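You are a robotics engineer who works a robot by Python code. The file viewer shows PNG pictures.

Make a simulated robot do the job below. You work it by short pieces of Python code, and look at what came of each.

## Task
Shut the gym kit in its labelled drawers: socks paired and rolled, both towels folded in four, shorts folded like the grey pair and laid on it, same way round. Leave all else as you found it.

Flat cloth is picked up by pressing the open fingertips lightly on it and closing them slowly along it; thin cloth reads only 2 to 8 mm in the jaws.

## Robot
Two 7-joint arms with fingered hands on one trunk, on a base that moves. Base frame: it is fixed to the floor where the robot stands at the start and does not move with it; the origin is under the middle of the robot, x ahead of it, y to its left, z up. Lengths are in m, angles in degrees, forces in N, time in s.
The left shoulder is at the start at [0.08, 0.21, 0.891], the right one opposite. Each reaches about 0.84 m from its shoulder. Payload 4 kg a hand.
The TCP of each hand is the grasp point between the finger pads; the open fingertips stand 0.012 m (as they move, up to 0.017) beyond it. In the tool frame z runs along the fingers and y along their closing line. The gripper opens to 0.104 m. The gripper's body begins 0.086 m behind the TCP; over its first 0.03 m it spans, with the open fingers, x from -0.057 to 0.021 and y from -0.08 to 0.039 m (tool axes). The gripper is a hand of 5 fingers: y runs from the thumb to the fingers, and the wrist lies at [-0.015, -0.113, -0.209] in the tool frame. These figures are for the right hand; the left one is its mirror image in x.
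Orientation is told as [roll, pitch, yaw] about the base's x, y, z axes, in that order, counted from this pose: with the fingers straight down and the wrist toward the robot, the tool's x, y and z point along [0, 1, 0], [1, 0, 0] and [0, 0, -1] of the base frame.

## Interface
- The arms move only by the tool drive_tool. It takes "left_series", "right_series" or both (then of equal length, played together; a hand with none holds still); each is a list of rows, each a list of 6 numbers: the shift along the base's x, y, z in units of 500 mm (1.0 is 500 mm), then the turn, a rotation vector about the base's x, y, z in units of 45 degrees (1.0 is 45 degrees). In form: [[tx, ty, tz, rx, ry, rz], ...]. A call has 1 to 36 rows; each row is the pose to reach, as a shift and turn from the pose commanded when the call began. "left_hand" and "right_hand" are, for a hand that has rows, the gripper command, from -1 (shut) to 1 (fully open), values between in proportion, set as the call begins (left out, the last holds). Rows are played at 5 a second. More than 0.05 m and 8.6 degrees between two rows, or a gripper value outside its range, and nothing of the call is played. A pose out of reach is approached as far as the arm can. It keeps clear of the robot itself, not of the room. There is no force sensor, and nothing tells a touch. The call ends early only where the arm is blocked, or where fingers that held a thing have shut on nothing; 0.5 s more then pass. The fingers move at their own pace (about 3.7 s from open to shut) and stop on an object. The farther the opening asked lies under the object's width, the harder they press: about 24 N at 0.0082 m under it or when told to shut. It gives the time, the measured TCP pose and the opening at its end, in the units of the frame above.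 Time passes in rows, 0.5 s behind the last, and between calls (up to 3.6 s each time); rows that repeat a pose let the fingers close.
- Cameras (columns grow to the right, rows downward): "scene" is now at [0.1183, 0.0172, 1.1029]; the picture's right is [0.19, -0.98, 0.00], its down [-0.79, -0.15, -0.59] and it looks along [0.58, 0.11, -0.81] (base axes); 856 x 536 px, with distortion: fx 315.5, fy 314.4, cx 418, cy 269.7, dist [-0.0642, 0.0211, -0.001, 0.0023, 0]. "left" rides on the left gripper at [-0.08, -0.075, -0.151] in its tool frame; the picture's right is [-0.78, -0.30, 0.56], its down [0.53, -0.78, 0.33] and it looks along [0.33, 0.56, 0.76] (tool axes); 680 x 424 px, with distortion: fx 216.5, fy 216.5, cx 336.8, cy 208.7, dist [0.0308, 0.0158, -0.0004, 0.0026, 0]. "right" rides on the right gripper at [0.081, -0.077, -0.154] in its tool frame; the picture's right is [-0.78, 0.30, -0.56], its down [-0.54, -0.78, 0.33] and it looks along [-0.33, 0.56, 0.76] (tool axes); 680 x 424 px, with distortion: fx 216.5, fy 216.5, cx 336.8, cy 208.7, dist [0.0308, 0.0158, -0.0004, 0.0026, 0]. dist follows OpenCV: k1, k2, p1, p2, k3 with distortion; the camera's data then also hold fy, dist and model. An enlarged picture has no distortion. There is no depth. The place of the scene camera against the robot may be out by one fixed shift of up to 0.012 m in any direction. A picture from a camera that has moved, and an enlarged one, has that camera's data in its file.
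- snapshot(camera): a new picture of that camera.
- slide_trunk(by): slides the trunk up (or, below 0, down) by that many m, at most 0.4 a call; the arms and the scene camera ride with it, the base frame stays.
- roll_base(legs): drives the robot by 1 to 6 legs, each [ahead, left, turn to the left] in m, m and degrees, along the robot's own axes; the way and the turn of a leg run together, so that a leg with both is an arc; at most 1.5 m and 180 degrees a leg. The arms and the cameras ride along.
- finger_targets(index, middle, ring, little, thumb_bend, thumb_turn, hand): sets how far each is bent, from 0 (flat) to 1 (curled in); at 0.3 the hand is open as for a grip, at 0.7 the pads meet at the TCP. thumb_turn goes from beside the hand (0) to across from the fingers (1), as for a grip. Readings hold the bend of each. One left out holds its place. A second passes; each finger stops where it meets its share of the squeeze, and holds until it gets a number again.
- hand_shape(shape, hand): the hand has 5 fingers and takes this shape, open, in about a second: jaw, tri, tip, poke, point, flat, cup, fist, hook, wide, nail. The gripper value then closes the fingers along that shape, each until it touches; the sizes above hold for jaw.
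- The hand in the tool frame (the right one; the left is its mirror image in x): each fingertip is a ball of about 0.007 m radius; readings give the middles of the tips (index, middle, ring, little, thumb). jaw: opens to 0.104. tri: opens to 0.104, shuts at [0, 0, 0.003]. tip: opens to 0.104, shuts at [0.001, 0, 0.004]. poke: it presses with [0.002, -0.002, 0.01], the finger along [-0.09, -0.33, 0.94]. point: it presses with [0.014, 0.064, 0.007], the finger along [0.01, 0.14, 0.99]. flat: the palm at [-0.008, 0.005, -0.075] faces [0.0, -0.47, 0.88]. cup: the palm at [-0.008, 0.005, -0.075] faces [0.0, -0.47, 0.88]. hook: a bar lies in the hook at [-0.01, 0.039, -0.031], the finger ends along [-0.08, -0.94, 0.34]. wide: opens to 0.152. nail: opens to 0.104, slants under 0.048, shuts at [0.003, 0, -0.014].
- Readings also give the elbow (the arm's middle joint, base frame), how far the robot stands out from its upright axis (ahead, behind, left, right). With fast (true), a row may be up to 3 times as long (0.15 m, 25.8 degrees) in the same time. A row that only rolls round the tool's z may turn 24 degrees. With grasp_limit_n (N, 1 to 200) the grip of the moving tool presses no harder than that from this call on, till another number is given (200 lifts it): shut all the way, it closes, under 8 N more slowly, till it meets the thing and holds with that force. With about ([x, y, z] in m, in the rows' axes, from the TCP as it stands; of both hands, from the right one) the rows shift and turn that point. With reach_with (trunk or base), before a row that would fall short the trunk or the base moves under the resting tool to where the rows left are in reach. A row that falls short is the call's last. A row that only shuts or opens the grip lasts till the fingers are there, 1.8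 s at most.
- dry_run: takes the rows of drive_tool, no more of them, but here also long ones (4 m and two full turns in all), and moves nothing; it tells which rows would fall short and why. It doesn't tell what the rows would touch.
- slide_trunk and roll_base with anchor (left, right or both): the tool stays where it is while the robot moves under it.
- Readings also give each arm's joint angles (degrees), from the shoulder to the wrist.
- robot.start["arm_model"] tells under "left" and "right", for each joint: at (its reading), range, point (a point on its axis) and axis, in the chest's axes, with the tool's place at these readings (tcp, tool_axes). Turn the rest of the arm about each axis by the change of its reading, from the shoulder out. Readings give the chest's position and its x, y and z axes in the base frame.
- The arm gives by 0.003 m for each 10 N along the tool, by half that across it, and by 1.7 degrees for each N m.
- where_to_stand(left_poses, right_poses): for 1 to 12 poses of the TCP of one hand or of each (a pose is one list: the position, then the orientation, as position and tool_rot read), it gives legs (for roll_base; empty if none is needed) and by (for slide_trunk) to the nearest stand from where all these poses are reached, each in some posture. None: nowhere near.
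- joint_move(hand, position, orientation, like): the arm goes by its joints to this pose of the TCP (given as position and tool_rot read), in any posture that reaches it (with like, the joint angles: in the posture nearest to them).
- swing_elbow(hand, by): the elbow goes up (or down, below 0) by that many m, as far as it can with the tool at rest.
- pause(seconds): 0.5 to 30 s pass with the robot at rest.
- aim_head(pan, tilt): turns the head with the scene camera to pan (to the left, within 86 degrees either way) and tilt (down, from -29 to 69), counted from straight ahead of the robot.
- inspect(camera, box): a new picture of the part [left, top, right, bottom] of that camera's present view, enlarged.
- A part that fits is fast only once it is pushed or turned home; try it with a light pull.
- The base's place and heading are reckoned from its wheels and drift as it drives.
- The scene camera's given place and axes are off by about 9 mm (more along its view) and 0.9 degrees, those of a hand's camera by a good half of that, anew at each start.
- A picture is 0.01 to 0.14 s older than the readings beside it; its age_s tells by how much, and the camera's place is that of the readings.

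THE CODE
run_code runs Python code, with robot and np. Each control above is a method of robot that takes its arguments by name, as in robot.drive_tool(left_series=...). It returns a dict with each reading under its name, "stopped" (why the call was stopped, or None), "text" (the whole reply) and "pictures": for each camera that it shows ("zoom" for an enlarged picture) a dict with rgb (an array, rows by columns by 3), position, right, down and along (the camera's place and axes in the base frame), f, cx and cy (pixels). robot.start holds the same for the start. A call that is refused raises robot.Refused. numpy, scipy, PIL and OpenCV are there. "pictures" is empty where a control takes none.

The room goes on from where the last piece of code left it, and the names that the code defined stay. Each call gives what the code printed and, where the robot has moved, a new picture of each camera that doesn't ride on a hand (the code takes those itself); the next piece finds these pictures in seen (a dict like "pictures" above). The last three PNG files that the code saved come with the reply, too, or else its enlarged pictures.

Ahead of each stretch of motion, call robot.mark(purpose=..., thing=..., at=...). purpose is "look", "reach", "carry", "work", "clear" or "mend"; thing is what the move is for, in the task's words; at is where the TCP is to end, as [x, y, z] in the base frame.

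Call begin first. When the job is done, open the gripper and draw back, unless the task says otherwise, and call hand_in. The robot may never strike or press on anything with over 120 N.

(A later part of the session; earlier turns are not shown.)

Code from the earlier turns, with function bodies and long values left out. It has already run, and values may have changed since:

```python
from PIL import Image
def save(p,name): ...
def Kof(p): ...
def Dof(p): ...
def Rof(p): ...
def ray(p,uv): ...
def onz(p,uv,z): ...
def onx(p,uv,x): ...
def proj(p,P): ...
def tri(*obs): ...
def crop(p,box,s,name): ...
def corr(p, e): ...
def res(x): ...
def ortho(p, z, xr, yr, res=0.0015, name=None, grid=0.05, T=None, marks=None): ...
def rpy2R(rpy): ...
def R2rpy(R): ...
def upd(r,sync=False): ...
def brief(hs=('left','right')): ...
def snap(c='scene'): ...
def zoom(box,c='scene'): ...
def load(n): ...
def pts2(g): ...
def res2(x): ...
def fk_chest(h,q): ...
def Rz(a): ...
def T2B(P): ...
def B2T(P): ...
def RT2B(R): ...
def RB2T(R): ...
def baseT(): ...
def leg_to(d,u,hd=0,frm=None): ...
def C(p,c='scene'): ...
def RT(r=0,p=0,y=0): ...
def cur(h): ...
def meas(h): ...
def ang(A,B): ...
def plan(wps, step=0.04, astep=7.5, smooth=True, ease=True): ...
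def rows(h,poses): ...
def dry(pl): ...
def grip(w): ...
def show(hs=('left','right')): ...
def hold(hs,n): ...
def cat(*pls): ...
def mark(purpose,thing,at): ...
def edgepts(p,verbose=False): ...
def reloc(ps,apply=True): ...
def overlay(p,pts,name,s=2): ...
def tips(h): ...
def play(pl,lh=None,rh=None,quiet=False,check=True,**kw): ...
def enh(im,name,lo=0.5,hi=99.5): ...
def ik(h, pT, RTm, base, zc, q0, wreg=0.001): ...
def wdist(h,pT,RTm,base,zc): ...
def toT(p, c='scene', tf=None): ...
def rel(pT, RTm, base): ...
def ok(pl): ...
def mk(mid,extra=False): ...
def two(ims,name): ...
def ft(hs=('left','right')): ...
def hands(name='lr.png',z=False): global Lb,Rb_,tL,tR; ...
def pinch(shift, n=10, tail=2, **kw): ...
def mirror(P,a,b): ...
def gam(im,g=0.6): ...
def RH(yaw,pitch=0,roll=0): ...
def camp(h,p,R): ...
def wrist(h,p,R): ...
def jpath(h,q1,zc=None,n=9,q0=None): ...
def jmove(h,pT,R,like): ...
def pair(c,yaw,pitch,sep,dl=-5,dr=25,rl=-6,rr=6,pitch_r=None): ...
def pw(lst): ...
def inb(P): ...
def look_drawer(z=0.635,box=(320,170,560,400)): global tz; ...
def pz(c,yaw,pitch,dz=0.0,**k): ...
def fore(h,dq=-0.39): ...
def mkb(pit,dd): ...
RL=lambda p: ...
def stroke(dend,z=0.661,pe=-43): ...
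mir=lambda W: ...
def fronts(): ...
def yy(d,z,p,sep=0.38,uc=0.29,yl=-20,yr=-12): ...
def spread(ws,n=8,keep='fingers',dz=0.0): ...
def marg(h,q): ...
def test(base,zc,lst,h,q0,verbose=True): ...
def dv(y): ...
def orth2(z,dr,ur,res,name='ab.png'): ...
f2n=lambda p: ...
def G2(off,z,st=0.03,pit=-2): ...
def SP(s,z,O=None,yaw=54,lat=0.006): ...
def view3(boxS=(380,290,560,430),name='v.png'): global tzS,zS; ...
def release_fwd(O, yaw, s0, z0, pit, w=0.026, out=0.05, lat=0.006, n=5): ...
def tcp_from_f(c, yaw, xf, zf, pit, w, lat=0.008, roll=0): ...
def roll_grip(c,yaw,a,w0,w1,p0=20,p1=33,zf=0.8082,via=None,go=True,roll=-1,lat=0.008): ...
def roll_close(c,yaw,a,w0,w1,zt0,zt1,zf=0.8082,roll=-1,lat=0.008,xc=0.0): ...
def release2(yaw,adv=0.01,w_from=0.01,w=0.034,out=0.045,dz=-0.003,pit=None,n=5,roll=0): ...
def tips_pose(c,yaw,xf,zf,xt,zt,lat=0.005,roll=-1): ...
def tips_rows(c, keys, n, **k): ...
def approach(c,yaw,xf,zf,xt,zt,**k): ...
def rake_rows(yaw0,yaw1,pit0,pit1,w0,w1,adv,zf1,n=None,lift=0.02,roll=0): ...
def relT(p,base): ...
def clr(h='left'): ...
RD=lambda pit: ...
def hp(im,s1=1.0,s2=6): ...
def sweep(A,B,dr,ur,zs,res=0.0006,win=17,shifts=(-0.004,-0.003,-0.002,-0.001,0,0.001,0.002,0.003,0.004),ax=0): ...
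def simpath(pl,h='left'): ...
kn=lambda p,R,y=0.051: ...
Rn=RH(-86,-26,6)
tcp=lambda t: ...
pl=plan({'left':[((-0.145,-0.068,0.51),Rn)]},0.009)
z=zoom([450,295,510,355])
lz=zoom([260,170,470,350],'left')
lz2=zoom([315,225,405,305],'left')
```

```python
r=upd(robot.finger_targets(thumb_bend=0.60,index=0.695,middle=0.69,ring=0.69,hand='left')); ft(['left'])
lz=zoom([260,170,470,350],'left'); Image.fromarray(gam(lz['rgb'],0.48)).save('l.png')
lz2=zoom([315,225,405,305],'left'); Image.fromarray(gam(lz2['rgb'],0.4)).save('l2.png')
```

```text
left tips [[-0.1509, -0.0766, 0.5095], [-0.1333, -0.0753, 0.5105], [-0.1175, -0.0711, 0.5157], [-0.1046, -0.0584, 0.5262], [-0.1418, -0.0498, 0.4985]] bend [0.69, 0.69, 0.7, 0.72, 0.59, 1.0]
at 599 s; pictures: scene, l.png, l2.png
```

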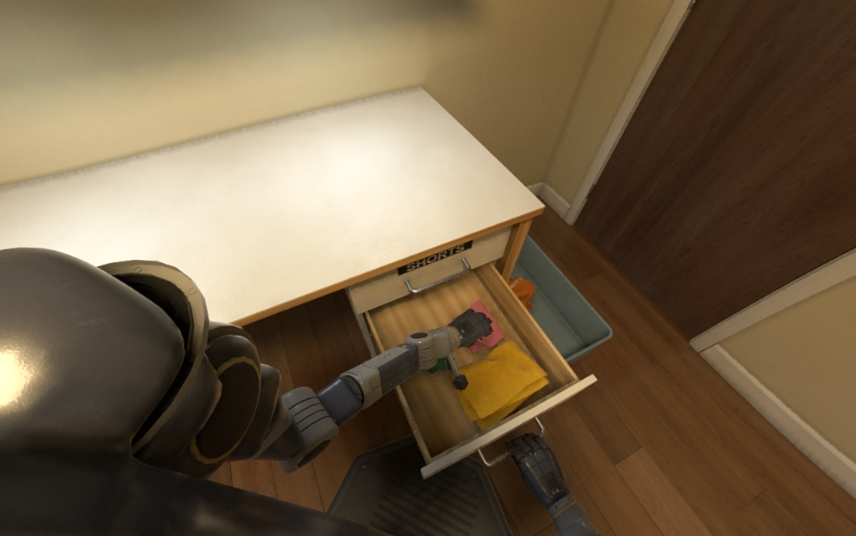

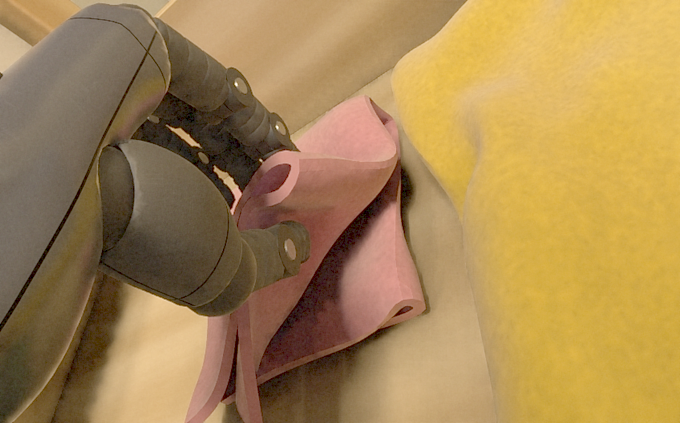

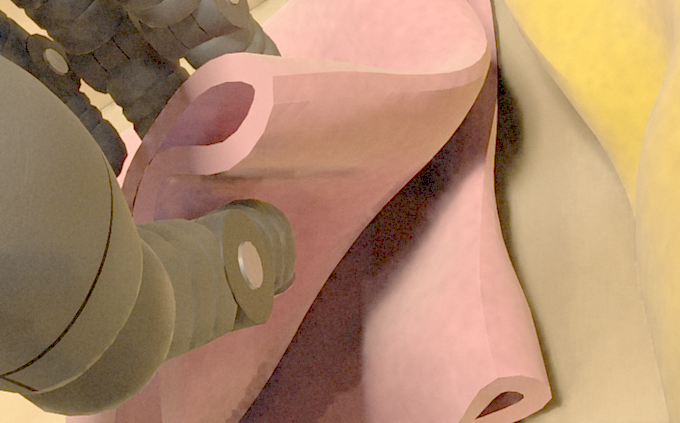

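```python
play(hold(['left'],4),lh=0.0); ft(['left'])
lz=zoom([250,170,480,400],'left'); Image.fromarray(gam(lz['rgb'],0.48)).save('l.png'); tl=toT(lz,'left')
z=zoom([440,290,520,365]); Image.fromarray(gam(z['rgb'],0.6)).save('z.png'); tz=toT(z,'scene')
im=ortho(tl,0.458,(-0.21,0.0),(-0.2,0.08),0.0003,'o.png',0.02); Image.fromarray(gam(np.array(Image.open('o.png')),0.5)).save('o.png')
```

```text
MSG ["left joints allow a turn about the tool's z of: [300.0, 0.0]"]
left t 600.3 T [-0.1453 -0.0673  0.5095] [  6. -26. -86.] err mm [-0.3  0.7 -0.5] w 0.0 q [16.7, 7.6, -39.6, 49.7, -48.3, 12.1, 42.5] elbowT [-0.255  0.37   0.801] chest z 1.1007
left tips [[-0.1501, -0.0736, 0.5071], [-0.1321, -0.0694, 0.5079], [-0.118, -0.0642, 0.5121], [-0.1047, -0.0585, 0.5262], [-0.1445, -0.0565, 0.5008]] bend [0.7, 0.71, 0.72, 0.72, 0.68, 1.0]
at 601 s; pictures: scene, l.png, z.png, o.png
```

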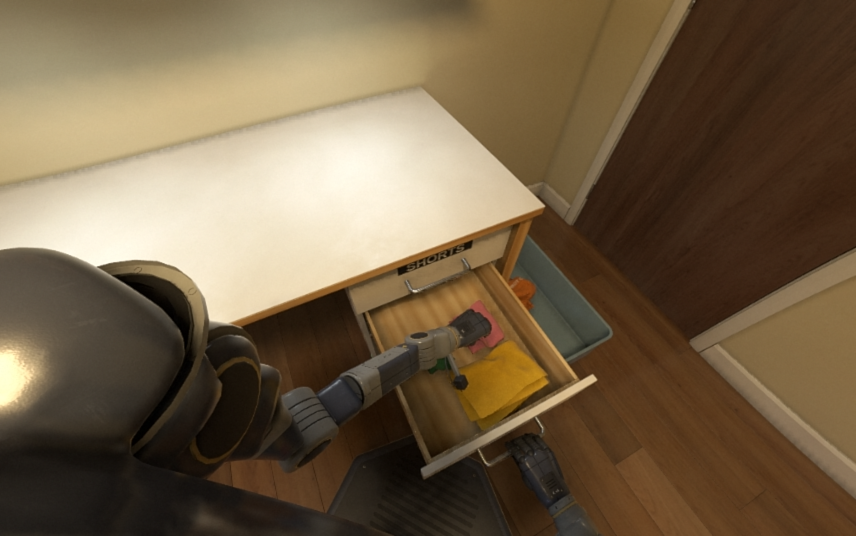

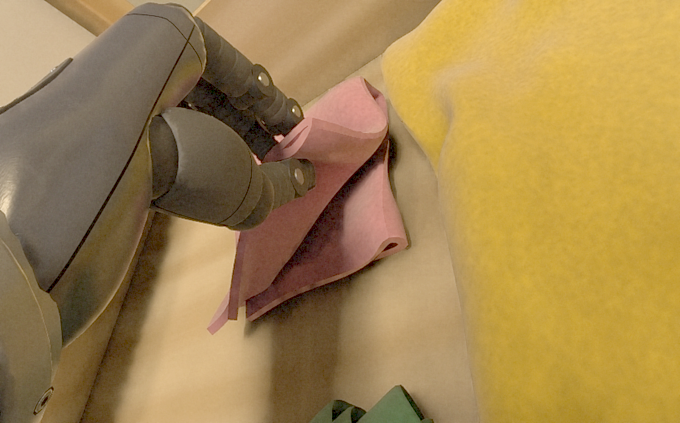

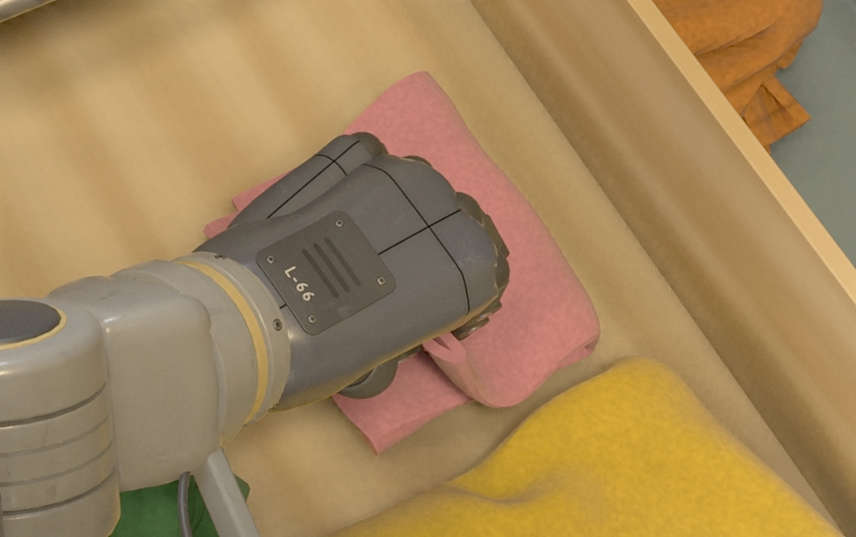

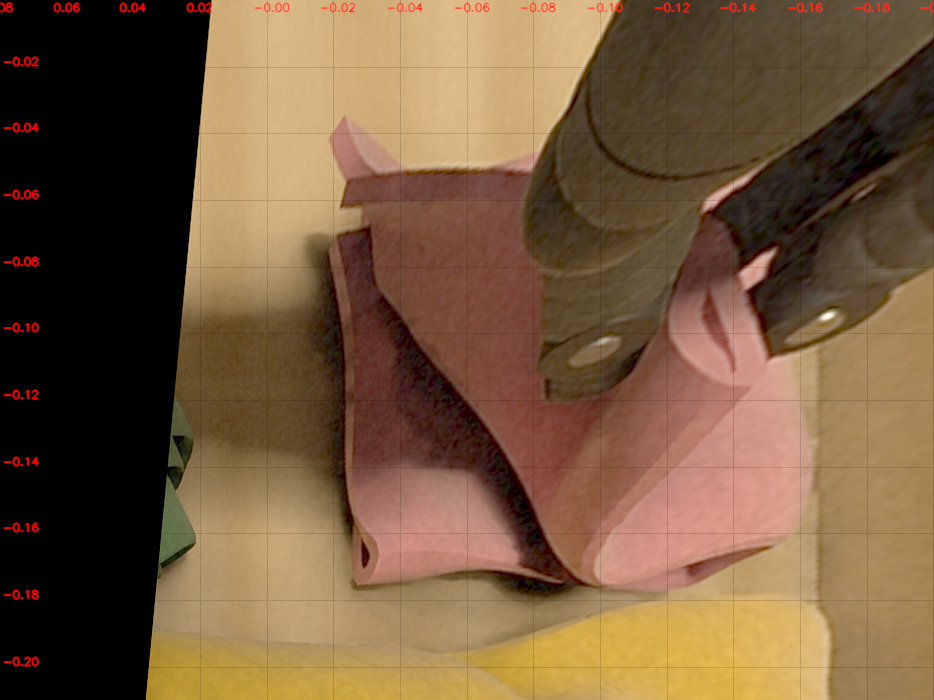

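```python
for nm,a,zz in [('fold far',(425,72),0.463),('fold near',(598,335),0.463),('fold mid',(520,200),0.465),('bottom far corner',(233,198),0.454),('lower spine end',(378,453),0.456)]: print(nm,onz(tz,a,zz).round(3))
for nm,a,b in [('top far corner',(204,233),(210,330)),('top spine tip',(465,358),(305,120)),('lower spine end',(378,453),(405,245))]:
    print(nm,tri((tz,a),(tl,b)))
for nm,b,zz in [('third far',(248,318),0.462),('lower spine end',(405,245),0.456)]: print(nm,onz(tl,b,zz).round(3))
for zz in (0.47,0.48,0.49): print(zz,'second far',onz(tl,(232,319),zz).round(3),'top far',onz(tl,(210,330),zz).round(3),onz(tz,(204,233),zz).round(3))
```

```text
fold far [-0.036 -0.143  0.463]
fold near [-0.171 -0.142  0.463]
fold mid [-0.107 -0.146  0.465]
bottom far corner [-0.05  -0.04   0.454]
lower spine end [-0.174 -0.038  0.456]
top far corner (array([-0.0685, -0.0118,  0.4783]), [0.0024, 0.0024])
top spine tip (array([-0.1698, -0.066 ,  0.5163]), [0.0031, 0.0031])
lower spine end (array([-0.168 , -0.0393,  0.4429]), [0.0036, 0.0036])
third far [-0.077 -0.018  0.462]
lower spine end [-0.173 -0.028  0.456]
0.47 second far [-0.074 -0.016  0.47 ] top far [-0.056 -0.014  0.47 ] [-0.066 -0.017  0.47 ]
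0.48 second far [-0.087 -0.01   0.48 ] top far [-0.071 -0.008  0.48 ] [-0.07  -0.014  0.48 ]
0.49 second far [-0.101 -0.004  0.49 ] top far [-0.085 -0.002  0.49 ] [-0.074 -0.011  0.49 ]
at 601 s; pictures: none, as the robot has not moved
```

```python
mark('mend','pink towel',(-0.125,-0.076,0.505))
Rm=RH(-100,-26,14)
pl=plan({'left':[((-0.125,-0.076,0.505),Rm)]},0.005)
print(ok(pl)); simpath(pl); play(pl); clr()
def lookp():
    global lz,tl,z,tz
    lz=zoom([250,170,480,400],'left'); Image.fromarray(gam(lz['rgb'],0.48)).save('l.png'); tl=toT(lz,'left')
    z=zoom([440,285,520,360]); Image.fromarray(gam(z['rgb'],0.6)).save('z.png'); tz=toT(z,'scene')
    ortho(tl,0.458,(-0.21,0.0),(-0.2,0.08),0.0003,'o.png',0.02); Image.fromarray(gam(np.array(Image.open('o.png')),0.5)).save('o.png')
lookp()
```

```text
6 rows: every row is in reach
0 [-0.143 -0.069  0.509] [ 16.   9. -39.  48. -48.  13.  42.] 0.0 [-0.251  0.366  0.803] [0.222, 0.132] [-0.246  0.057  0.603]
2 [-0.135 -0.072  0.507] [ 17.  12. -40.  45. -50.  17.  41.] 0.0 [-0.24   0.36   0.804] [0.211, 0.117] [-0.233  0.062  0.596]
4 [-0.127 -0.075  0.506] [ 17.  14. -41.  41. -51.  21.  39.] 0.0 [-0.228  0.352  0.807] [0.199, 0.102] [-0.22   0.065  0.589]
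5 [-0.125 -0.076  0.505] [ 17.  15. -41.  40. -51.  22.  38.] 0.0 [-0.225  0.35   0.808] [0.196, 0.098] [-0.216  0.066  0.587]
MSG ["left joints allow a turn about the tool's z of: [280.0, -20.0]"]
left t 602.1 T [-0.126  -0.0746  0.504 ] [ 13.9 -26.2 -99.8] err mm [-1.   1.4 -1. ] w 0.0 q [17.4, 13.8, -40.7, 41.7, -52.2, 21.9, 38.3] elbowT [-0.228  0.353  0.806] chest z 1.1007
elbow [-0.228  0.353  0.806] wrist [-0.127  0.119  0.641] axis-to-table [0.199, 0.098]
at 602 s; pictures: scene, l.png, z.png, o.png
```

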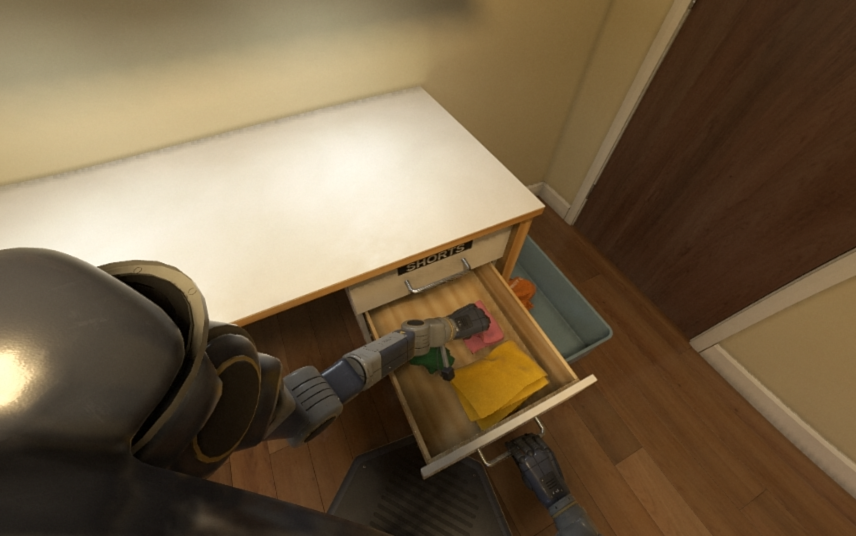

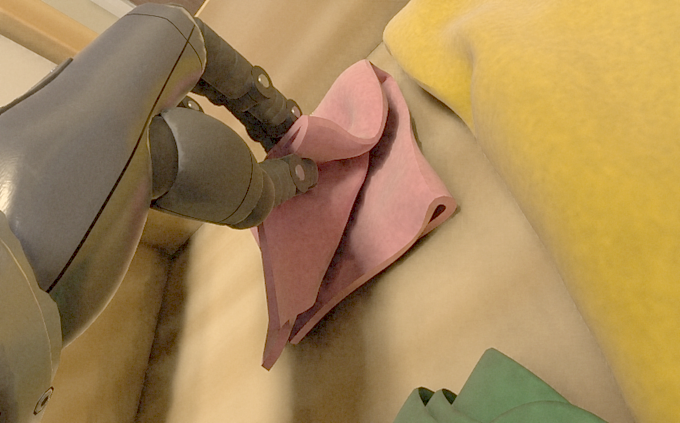

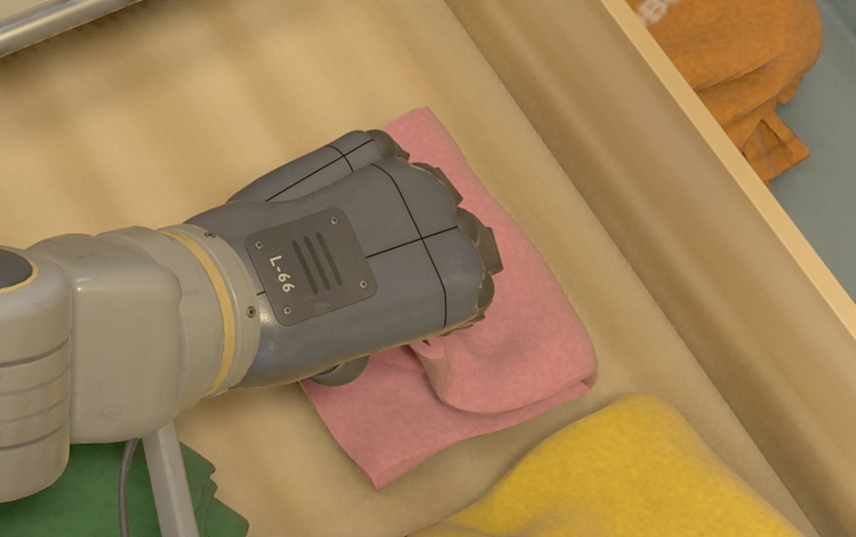

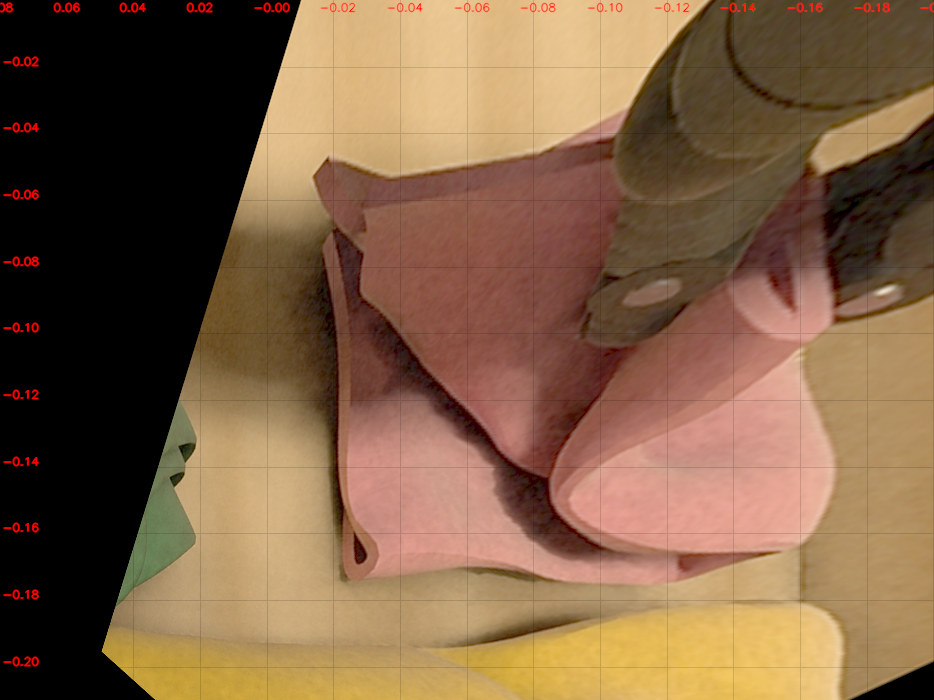

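```python
mark('mend','pink towel',(-0.125,-0.135,0.535))
Rm2=RH(-104,-22,16)
pl=plan({'left':[((-0.125,-0.105,0.527),Rm2),((-0.122,-0.137,0.532),Rm2)]},0.008)
print(ok(pl)); simpath(pl); print(kn(*pl['left'][-1])); play(pl); clr(); lookp()
```

```text
10 rows: every row is in reach
0 [-0.125 -0.079  0.508] [ 17.  15. -42.  41. -53.  21.  41.] 0.0 [-0.223  0.35   0.808] [0.194, 0.098] [-0.216  0.063  0.591]
2 [-0.125 -0.091  0.519] [ 19.  18. -48.  44. -59.  17.  50.] 0.0 [-0.211  0.347  0.811] [0.182, 0.096] [-0.214  0.052  0.604]
4 [-0.125 -0.103  0.526] [ 19.  21. -54.  44. -63.  15.  57.] 0.0 [-0.196  0.339  0.817] [0.168, 0.094] [-0.212  0.039  0.613]
6 [-0.124 -0.117  0.53 ] [ 15.  23. -53.  42. -61.  14.  57.] 0.0 [-0.189  0.326  0.821] [0.161, 0.093] [-0.211  0.025  0.616]
8 [-0.123 -0.133  0.532] [ 10.  26. -49.  38. -57.  14.  55.] 0.0 [-0.186  0.309  0.825] [0.159, 0.092] [-0.21   0.01   0.618]
9 [-0.122 -0.137  0.532] [  8.  26. -48.  37. -56.  14.  54.] 0.0 [-0.186  0.304  0.827] [0.159, 0.091] [-0.209  0.005  0.619]
[-0.142 -0.162  0.596]
MSG ["left joints allow a turn about the tool's z of: [70.0, -10.0]"]
left t 604.6 T [-0.1231 -0.1363  0.5313] [  16.1  -22.1 -104.1] err mm [-1.1  0.7 -0.7] w 0.0 q [8.4, 24.7, -46.0, 38.7, -60.8, 13.8, 56.5] elbowT [-0.188  0.309  0.822] chest z 1.1003
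elbow [-0.188  0.309  0.822] wrist [-0.12  0.05  0.68] axis-to-table [0.161, 0.091]
at 605 s; pictures: scene, l.png, z.png, o.png
```

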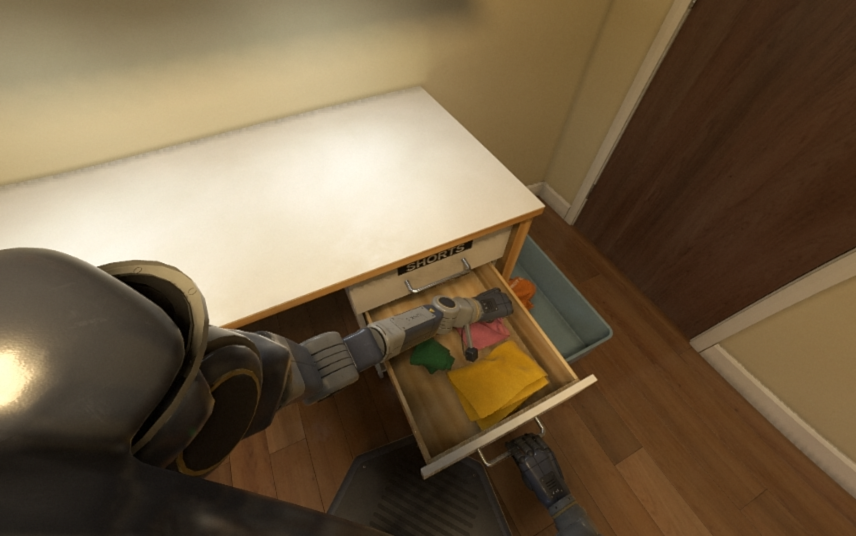

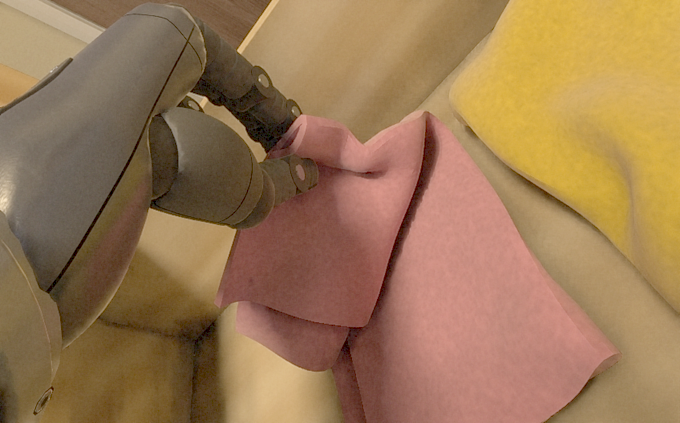

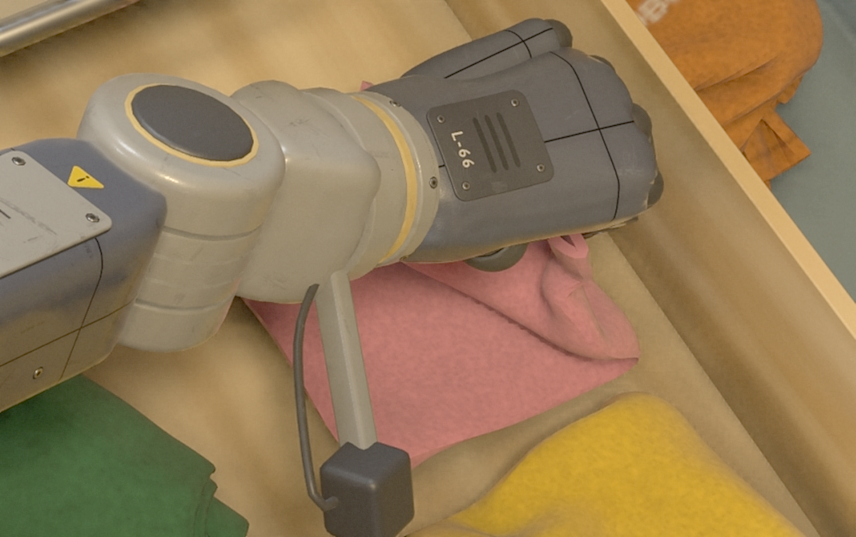

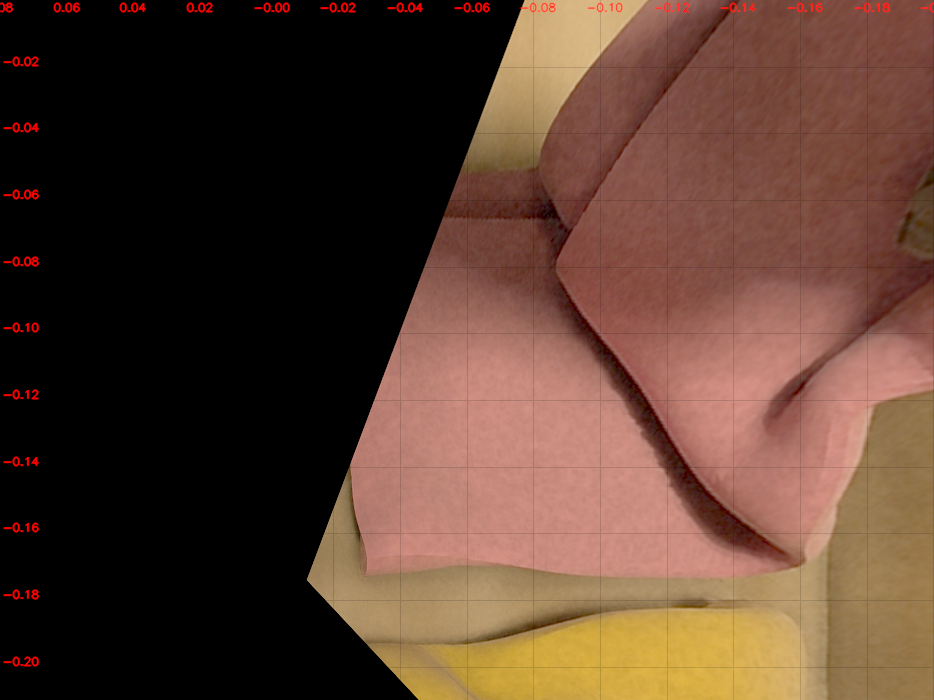

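```python
l=snap('left'); tlf=toT(l,'left')
lz=zoom([290,215,400,380],'left'); Image.fromarray(gam(lz['rgb'],0.42)).save('l.png'); tl2=toT(lz,'left')
print(tri((tz,(367,84)),(tl,(218,305))))
for zz in (0.49,0.50,0.51,0.52,0.53): print(zz,onz(tl,(218,305),zz).round(3),onz(tz,(367,84),zz).round(3))
ft(['left']); print(tl['position'])
```

```text
(array([-0.0407, -0.1035,  0.5186]), [0.0008, 0.0008])
0.49 [ 0.008 -0.139  0.49 ] [-0.027 -0.115  0.49 ]
0.5 [-0.009 -0.127  0.5  ] [-0.032 -0.111  0.5  ]
0.51 [-0.026 -0.115  0.51 ] [-0.036 -0.106  0.51 ]
0.52 [-0.043 -0.103  0.52 ] [-0.041 -0.102  0.52 ]
0.53 [-0.061 -0.091  0.53 ] [-0.046 -0.098  0.53 ]
left tips [[-0.1288, -0.1412, 0.5277], [-0.1152, -0.1419, 0.5299], [-0.0967, -0.1401, 0.5384], [-0.0841, -0.1378, 0.5543], [-0.1191, -0.1265, 0.5227]] bend [0.7, 0.71, 0.72, 0.72, 0.68, 1.0]
[-0.2188  0.0216  0.6223]
at 605 s; pictures: l.png
```

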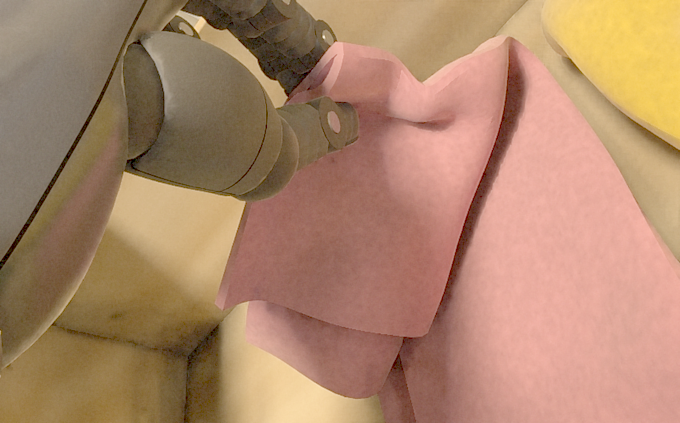

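```python
Rg=RH(-86,-20,12)
tgt=np.array((-0.084,-0.118,0.511))
for nm,v in [('hand far',(0.058,0.03,-0.05)),('hand far2',(0.058,-0.02,-0.1)),('wrist',(0.015,-0.113,-0.209)),('thumb',(0,-0.016,0.004)),('index',(-0.006,0.016,0.004))]: print(nm,(tgt+Rg@np.array(v)).round(3))
mark('mend','pink towel',tuple(tgt))
p,R=cur('left')
pl=cat({'left':[(p+np.array([0,0,-0.002*(i+1)]),R) for i in range(2)]},plan({'left':[(p+np.array([0.008,0.002,-0.007]),RH(-100,-22,15)),(tgt,Rg)]},0.008)) if False else plan({'left':[(p+np.array([0.001,0.0,-0.005]),R,0.002),(tgt,Rg)]},0.008)
print(ok(pl)); simpath(pl); play(pl,lh=0.018); clr(); ft(['left']); lookp()
```

```text
hand far [-0.037 -0.122  0.579]
hand far2 [-0.052 -0.059  0.607]
wrist [-0.125  0.057  0.667]
thumb [-0.084 -0.104  0.502]
index [-0.088 -0.135  0.512]
10 rows: every row is in reach
0 [-0.122 -0.137  0.531] [  7.  26. -44.  36. -59.  15.  55.] 0.0 [-0.19   0.303  0.825] [0.163, 0.091] [-0.209  0.005  0.618]
2 [-0.121 -0.137  0.528] [  5.  26. -42.  35. -58.  15.  53.] 0.0 [-0.193  0.301  0.825] [0.166, 0.09] [-0.208  0.005  0.614]
4 [-0.117 -0.135  0.523] [  4.  25. -39.  35. -56.  11.  52.] 0.0 [-0.198  0.301  0.823] [0.171, 0.098] [-0.213 -0.001  0.613]
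6 [-0.106 -0.129  0.518] [  2.  24. -36.  35. -54.   8.  52.] 0.0 [-0.204  0.302  0.821] [0.176, 0.101] [-0.212 -0.006  0.612]
8 [-0.089 -0.121  0.513] [  1.  24. -32.  35. -52.   5.  50.] 0.0 [-0.209  0.303  0.819] [0.181, 0.098] [-0.205 -0.009  0.61 ]
9 [-0.084 -0.118  0.511] [  1.  23. -30.  35. -51.   5.  50.] 0.0 [-0.211  0.303  0.819] [0.183, 0.096] [-0.202 -0.009  0.609]
MSG ["left joints allow a turn about the tool's z of: [70.0, 0.0]"]
left t 607.8 T [-0.0845 -0.1173  0.5103] [ 11.8 -20.2 -86.1] err mm [-0.5  0.7 -0.7] w 0.0187 q [2.2, 22.4, -32.1, 36.5, -52.1, 4.4, 50.5] elbowT [-0.209  0.307  0.817] chest z 1.1003
elbow [-0.209  0.307  0.817] wrist [-0.125  0.057  0.667] axis-to-table [0.181, 0.096]
left tips [[-0.0882, -0.1352, 0.5107], [-0.0718, -0.1327, 0.5142], [-0.0568, -0.1282, 0.521], [-0.0442, -0.1254, 0.5353], [-0.0854, -0.1024, 0.5015]] bend [0.63, 0.63, 0.63, 0.63, 0.63, 1.0]
at 608 s; pictures: scene, l.png, z.png, o.png
```

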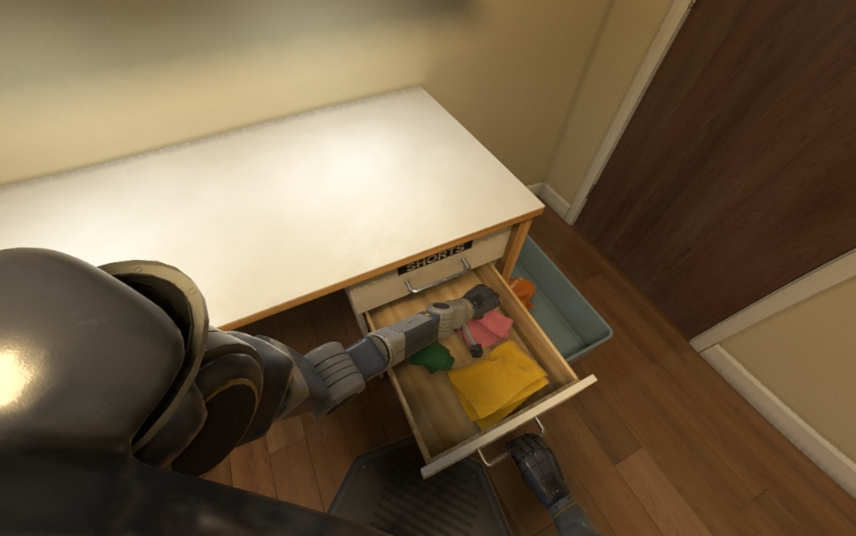

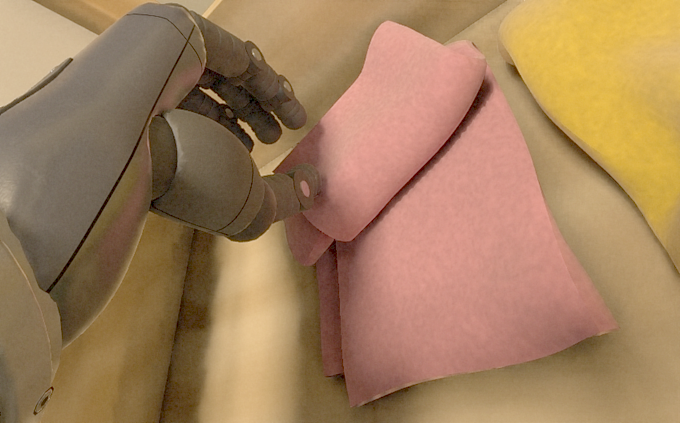

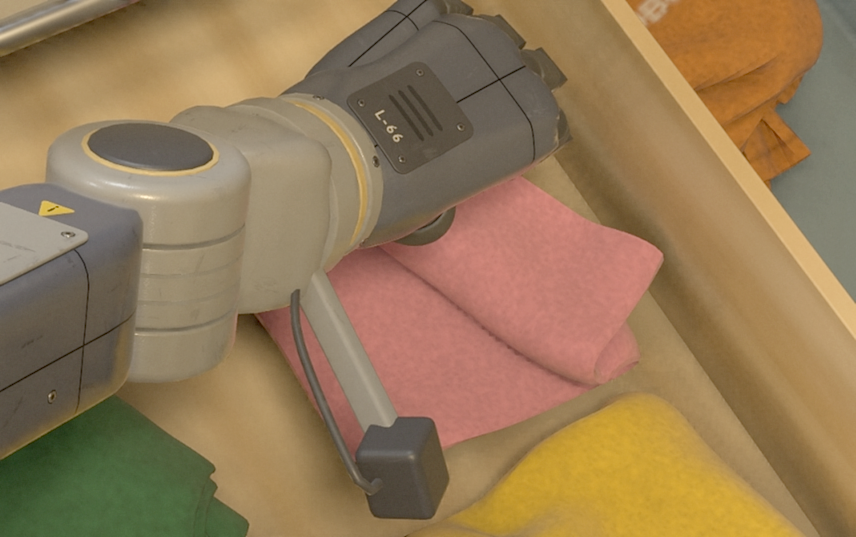

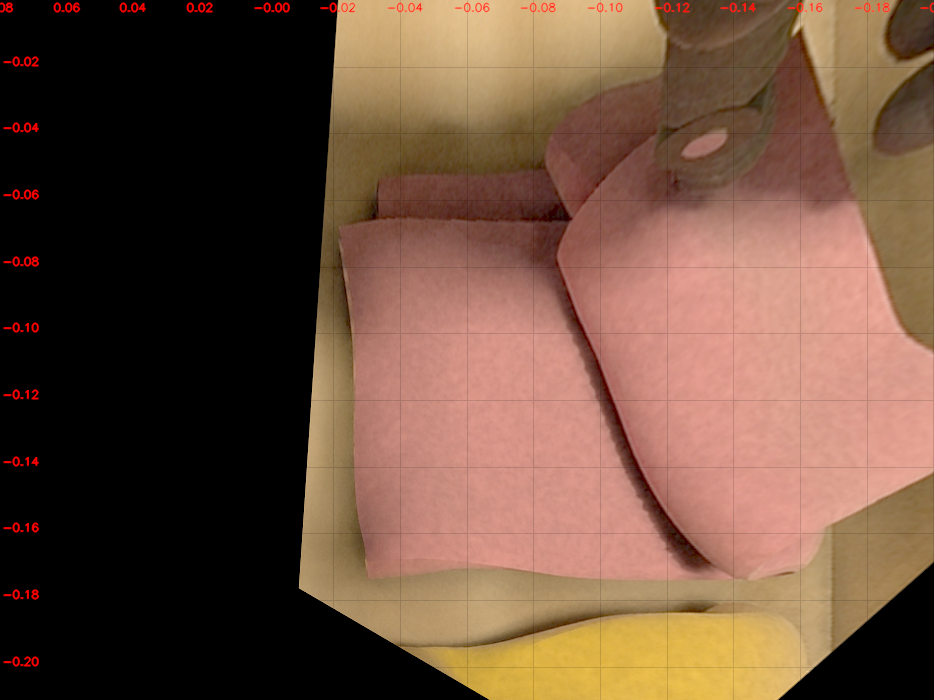

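```python
lz=zoom([310,170,440,320],'left'); Image.fromarray(gam(lz['rgb'],0.45)).save('l.png'); tl2=toT(lz,'left')
print('tip',tri((tz,(662,257)),(tl,(388,22))))
# edge points: head rays against the hand camera's edge line
e1=[(365,70),(322,120),(290,152),(276,170)]
for a in [(600,222),(560,198),(527,177)]:
    best=None
    for zz in np.arange(0.46,0.52,0.001):
        P=onz(tz,a,zz); uv=proj(tl,P)[0]
        E_=np.array(e1,float); dmin=min(np.linalg.norm(uv-(E_[i]+t*(E_[i+1]-E_[i]))) for i in range(len(E_)-1) for t in np.linspace(0,1,30))
        if best is None or dmin<best[0]: best=(round(dmin,1),P.round(3))
    print(a,best)
for zz in (0.48,0.49,0.50): print(zz,[onz(tl,b,zz).round(3).tolist() for b in e1+[(388,22)]])
print(tl['position'])
```

```text
tip (array([-0.1436, -0.1854,  0.4807]), [0.002, 0.002])
(600, 222) (np.float64(8.7), array([-0.118, -0.177,  0.471]))
(560, 198) (np.float64(0.3), array([-0.103, -0.166,  0.474]))
(527, 177) (np.float64(0.8), array([-0.089, -0.159,  0.475]))
0.48 [[-0.12, -0.163, 0.48], [-0.084, -0.15, 0.48], [-0.055, -0.142, 0.48], [-0.041, -0.136, 0.48], [-0.141, -0.186, 0.48]]
0.49 [[-0.127, -0.151, 0.49], [-0.093, -0.138, 0.49], [-0.067, -0.132, 0.49], [-0.054, -0.126, 0.49], [-0.147, -0.172, 0.49]]
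0.5 [[-0.134, -0.139, 0.5], [-0.103, -0.127, 0.5], [-0.078, -0.121, 0.5], [-0.067, -0.115, 0.5], [-0.152, -0.158, 0.5]]
[-0.2142  0.0039  0.6143]
at 608 s; pictures: l.png
```

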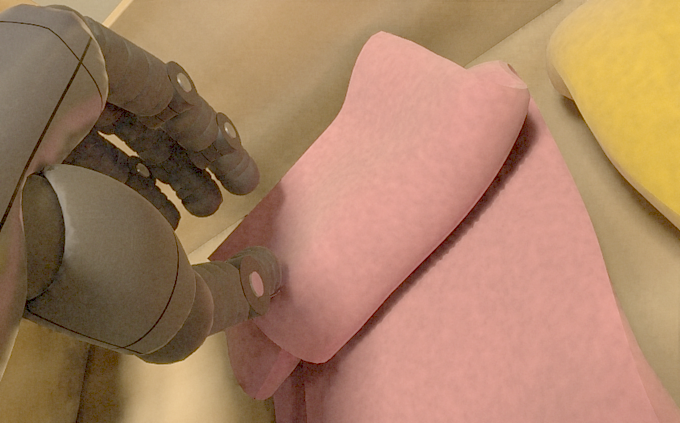

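```python
Rg=RH(-80,-14,6); th=np.array([0,-0.016,0.004]); tcp=lambda t,R=None:np.array(t)-(Rg if R is None else R)@th
A=tcp((-0.093,-0.106,0.4795)); B=tcp((-0.093,-0.081,0.4795)); print(A.round(3),kn(A,Rg))
mark('mend','pink towel',tuple(B))
pl=plan({'left':[(A,Rg,0.007),(B,Rg,0.006)]},0.008)
print(ok(pl)); play(pl); clr(); ft(['left']); lookp()
```

```text
[-0.091 -0.12   0.487] [-0.09  -0.158  0.548]
9 rows: every row is in reach
MSG ["left joints allow a turn about the tool's z of: [50.0, -80.0]"]
left t 610.1 T [-0.0922 -0.0948  0.4861] [  5.8 -14.  -80.1] err mm [-1.3  0.6 -1.1] w 0.0189 q [14.2, 27.7, -66.3, 36.1, -35.6, -3.9, 63.5] elbowT [-0.165  0.31   0.831] chest z 1.1003
elbow [-0.165  0.31   0.831] wrist [-0.126  0.061  0.663] axis-to-table [0.139, 0.097]
left tips [[-0.0945, -0.1128, 0.4851], [-0.078, -0.1095, 0.487], [-0.0627, -0.1044, 0.4926], [-0.0487, -0.1019, 0.5057], [-0.0941, -0.0788, 0.4784]] bend [0.63, 0.63, 0.63, 0.63, 0.63, 1.0]
at 610 s; pictures: scene, l.png, z.png, o.png
```

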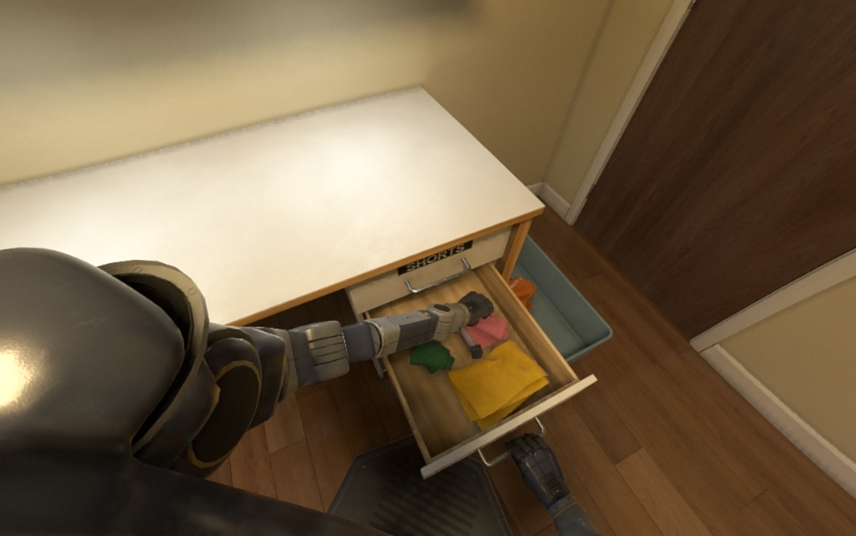

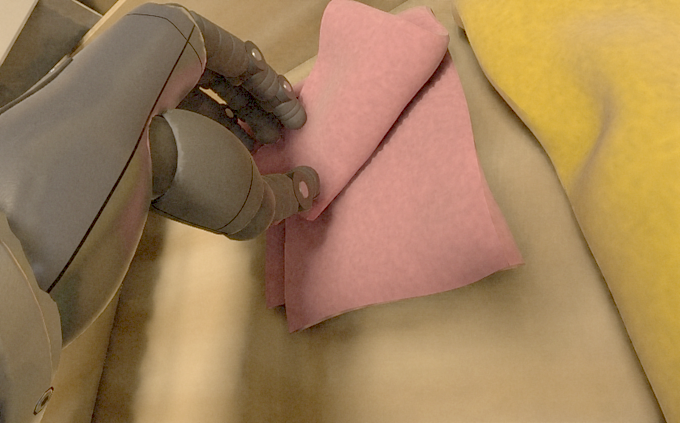

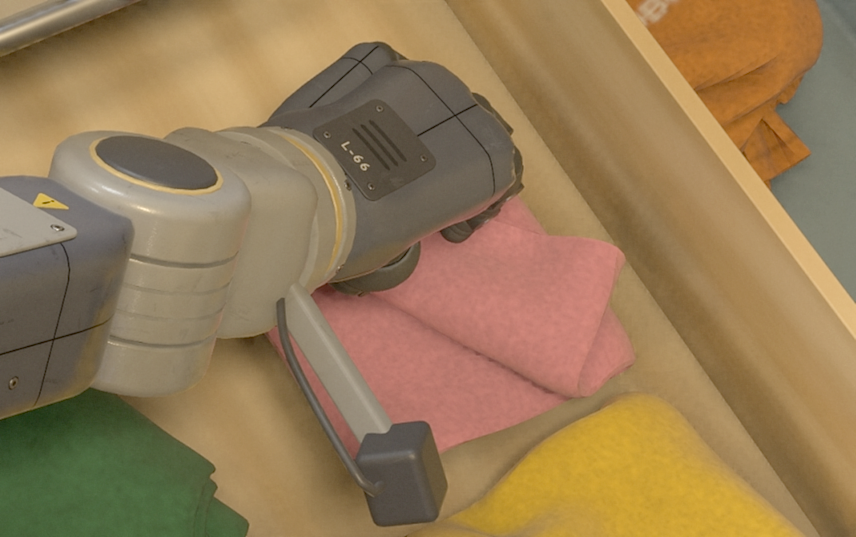

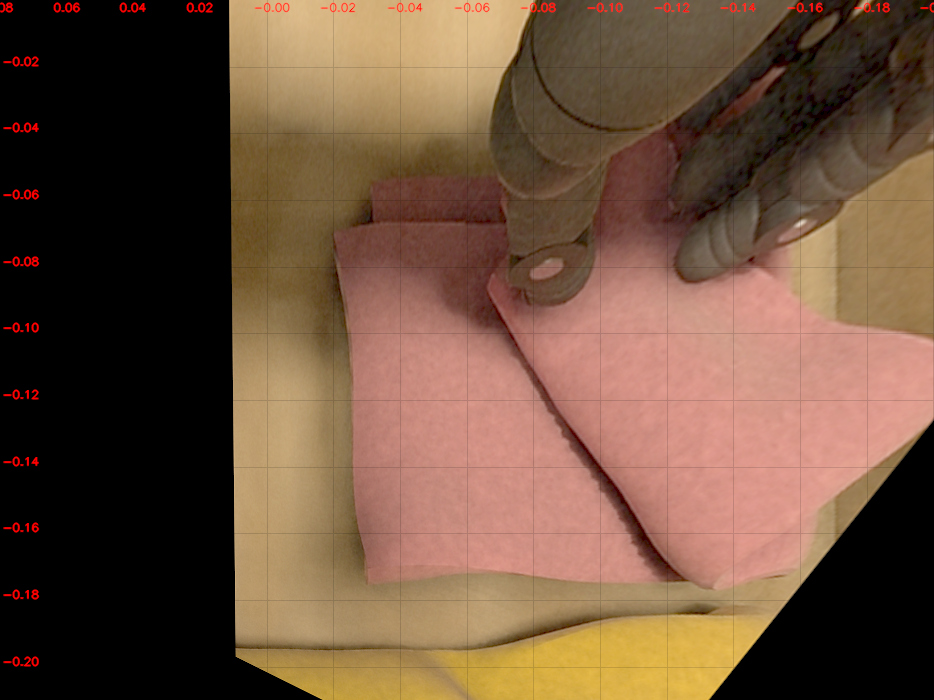

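```python
Rg2=RH(-76,1,3)
T1=np.array((-0.095,-0.111,0.493)); T2=np.array((-0.095,-0.111,0.4835))
print(kn(T2,Rg2,0.057),[(T2+Rg2@np.array(v)).round(3) for v in [(0,-0.028,0.004),(-0.006,0.028,0.004),(0.011,0.028,0.004)]],(T2+Rg2@np.array((0.015,-0.113,-0.209))).round(3))
mark('mend','pink towel',tuple(T2))
p,R=cur('left')
pl=plan({'left':[(p+np.array([0,-0.002,0.014]),RH(-79,-10,5),0.007),((-0.095,-0.111,0.498),Rg2,0.006),(T2,Rg2,0.006)]},0.008)
print(ok(pl)); simpath(pl); play(pl,lh=0.042); clr(); ft(['left']); lookp()
```

```text
[-0.084 -0.168  0.532] [array([-0.102, -0.084,  0.48 ]), array([-0.094, -0.139,  0.479]), array([-0.077, -0.135,  0.48 ])] [-0.118 -0.004  0.695]
8 rows: every row is in reach
0 [-0.091 -0.096  0.493] [ 16.  31. -76.  37. -27.  -6.  64.] 0.0 [-0.15   0.305  0.842] [0.128, 0.096] [-0.203 -0.008  0.615]
2 [-0.091 -0.099  0.501] [ 16.  41. -96.  39.  -1. -12.  62.] 0.0 [-0.113  0.279  0.874] [0.112, 0.087] [-0.2   -0.024  0.634]
4 [-0.095 -0.111  0.498] [   4.   50. -109.   30.   44.  -14.   43.] 0.0 [-0.111  0.219  0.912] [0.139, 0.086] [-0.198 -0.06   0.647]
6 [-0.095 -0.111  0.488] [   1.   49. -109.   25.   51.  -12.   39.] 0.0 [-0.121  0.213  0.908] [0.142, 0.089] [-0.198 -0.061  0.637]
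7 [-0.095 -0.111  0.484] [  -0.   48. -109.   23.   54.  -11.   36.] 0.0 [-0.126  0.21   0.907] [0.144, 0.089] [-0.198 -0.061  0.632]
MSG ["left joints allow a turn about the tool's z of: [0.0, -50.0]"]
left t 612.8 T [-0.0958 -0.1104  0.483 ] [  3.   1. -76.] err mm [-0.8  0.6 -0.5] w 0.042 q [0.5, 50.0, -116.5, 26.3, 46.3, -11.0, 50.5] elbowT [-0.117  0.205  0.915] chest z 1.1006
elbow [-0.117  0.205  0.915] wrist [-0.118 -0.004  0.695] axis-to-table [0.145, 0.088]
left tips [[-0.0943, -0.1393, 0.4781], [-0.0781, -0.1346, 0.4788], [-0.062, -0.1309, 0.4844], [-0.0472, -0.1301, 0.497], [-0.1026, -0.0821, 0.4814]] bend [0.54, 0.54, 0.54, 0.54, 0.54, 1.0]
at 613 s; pictures: scene, l.png, z.png, o.png
```

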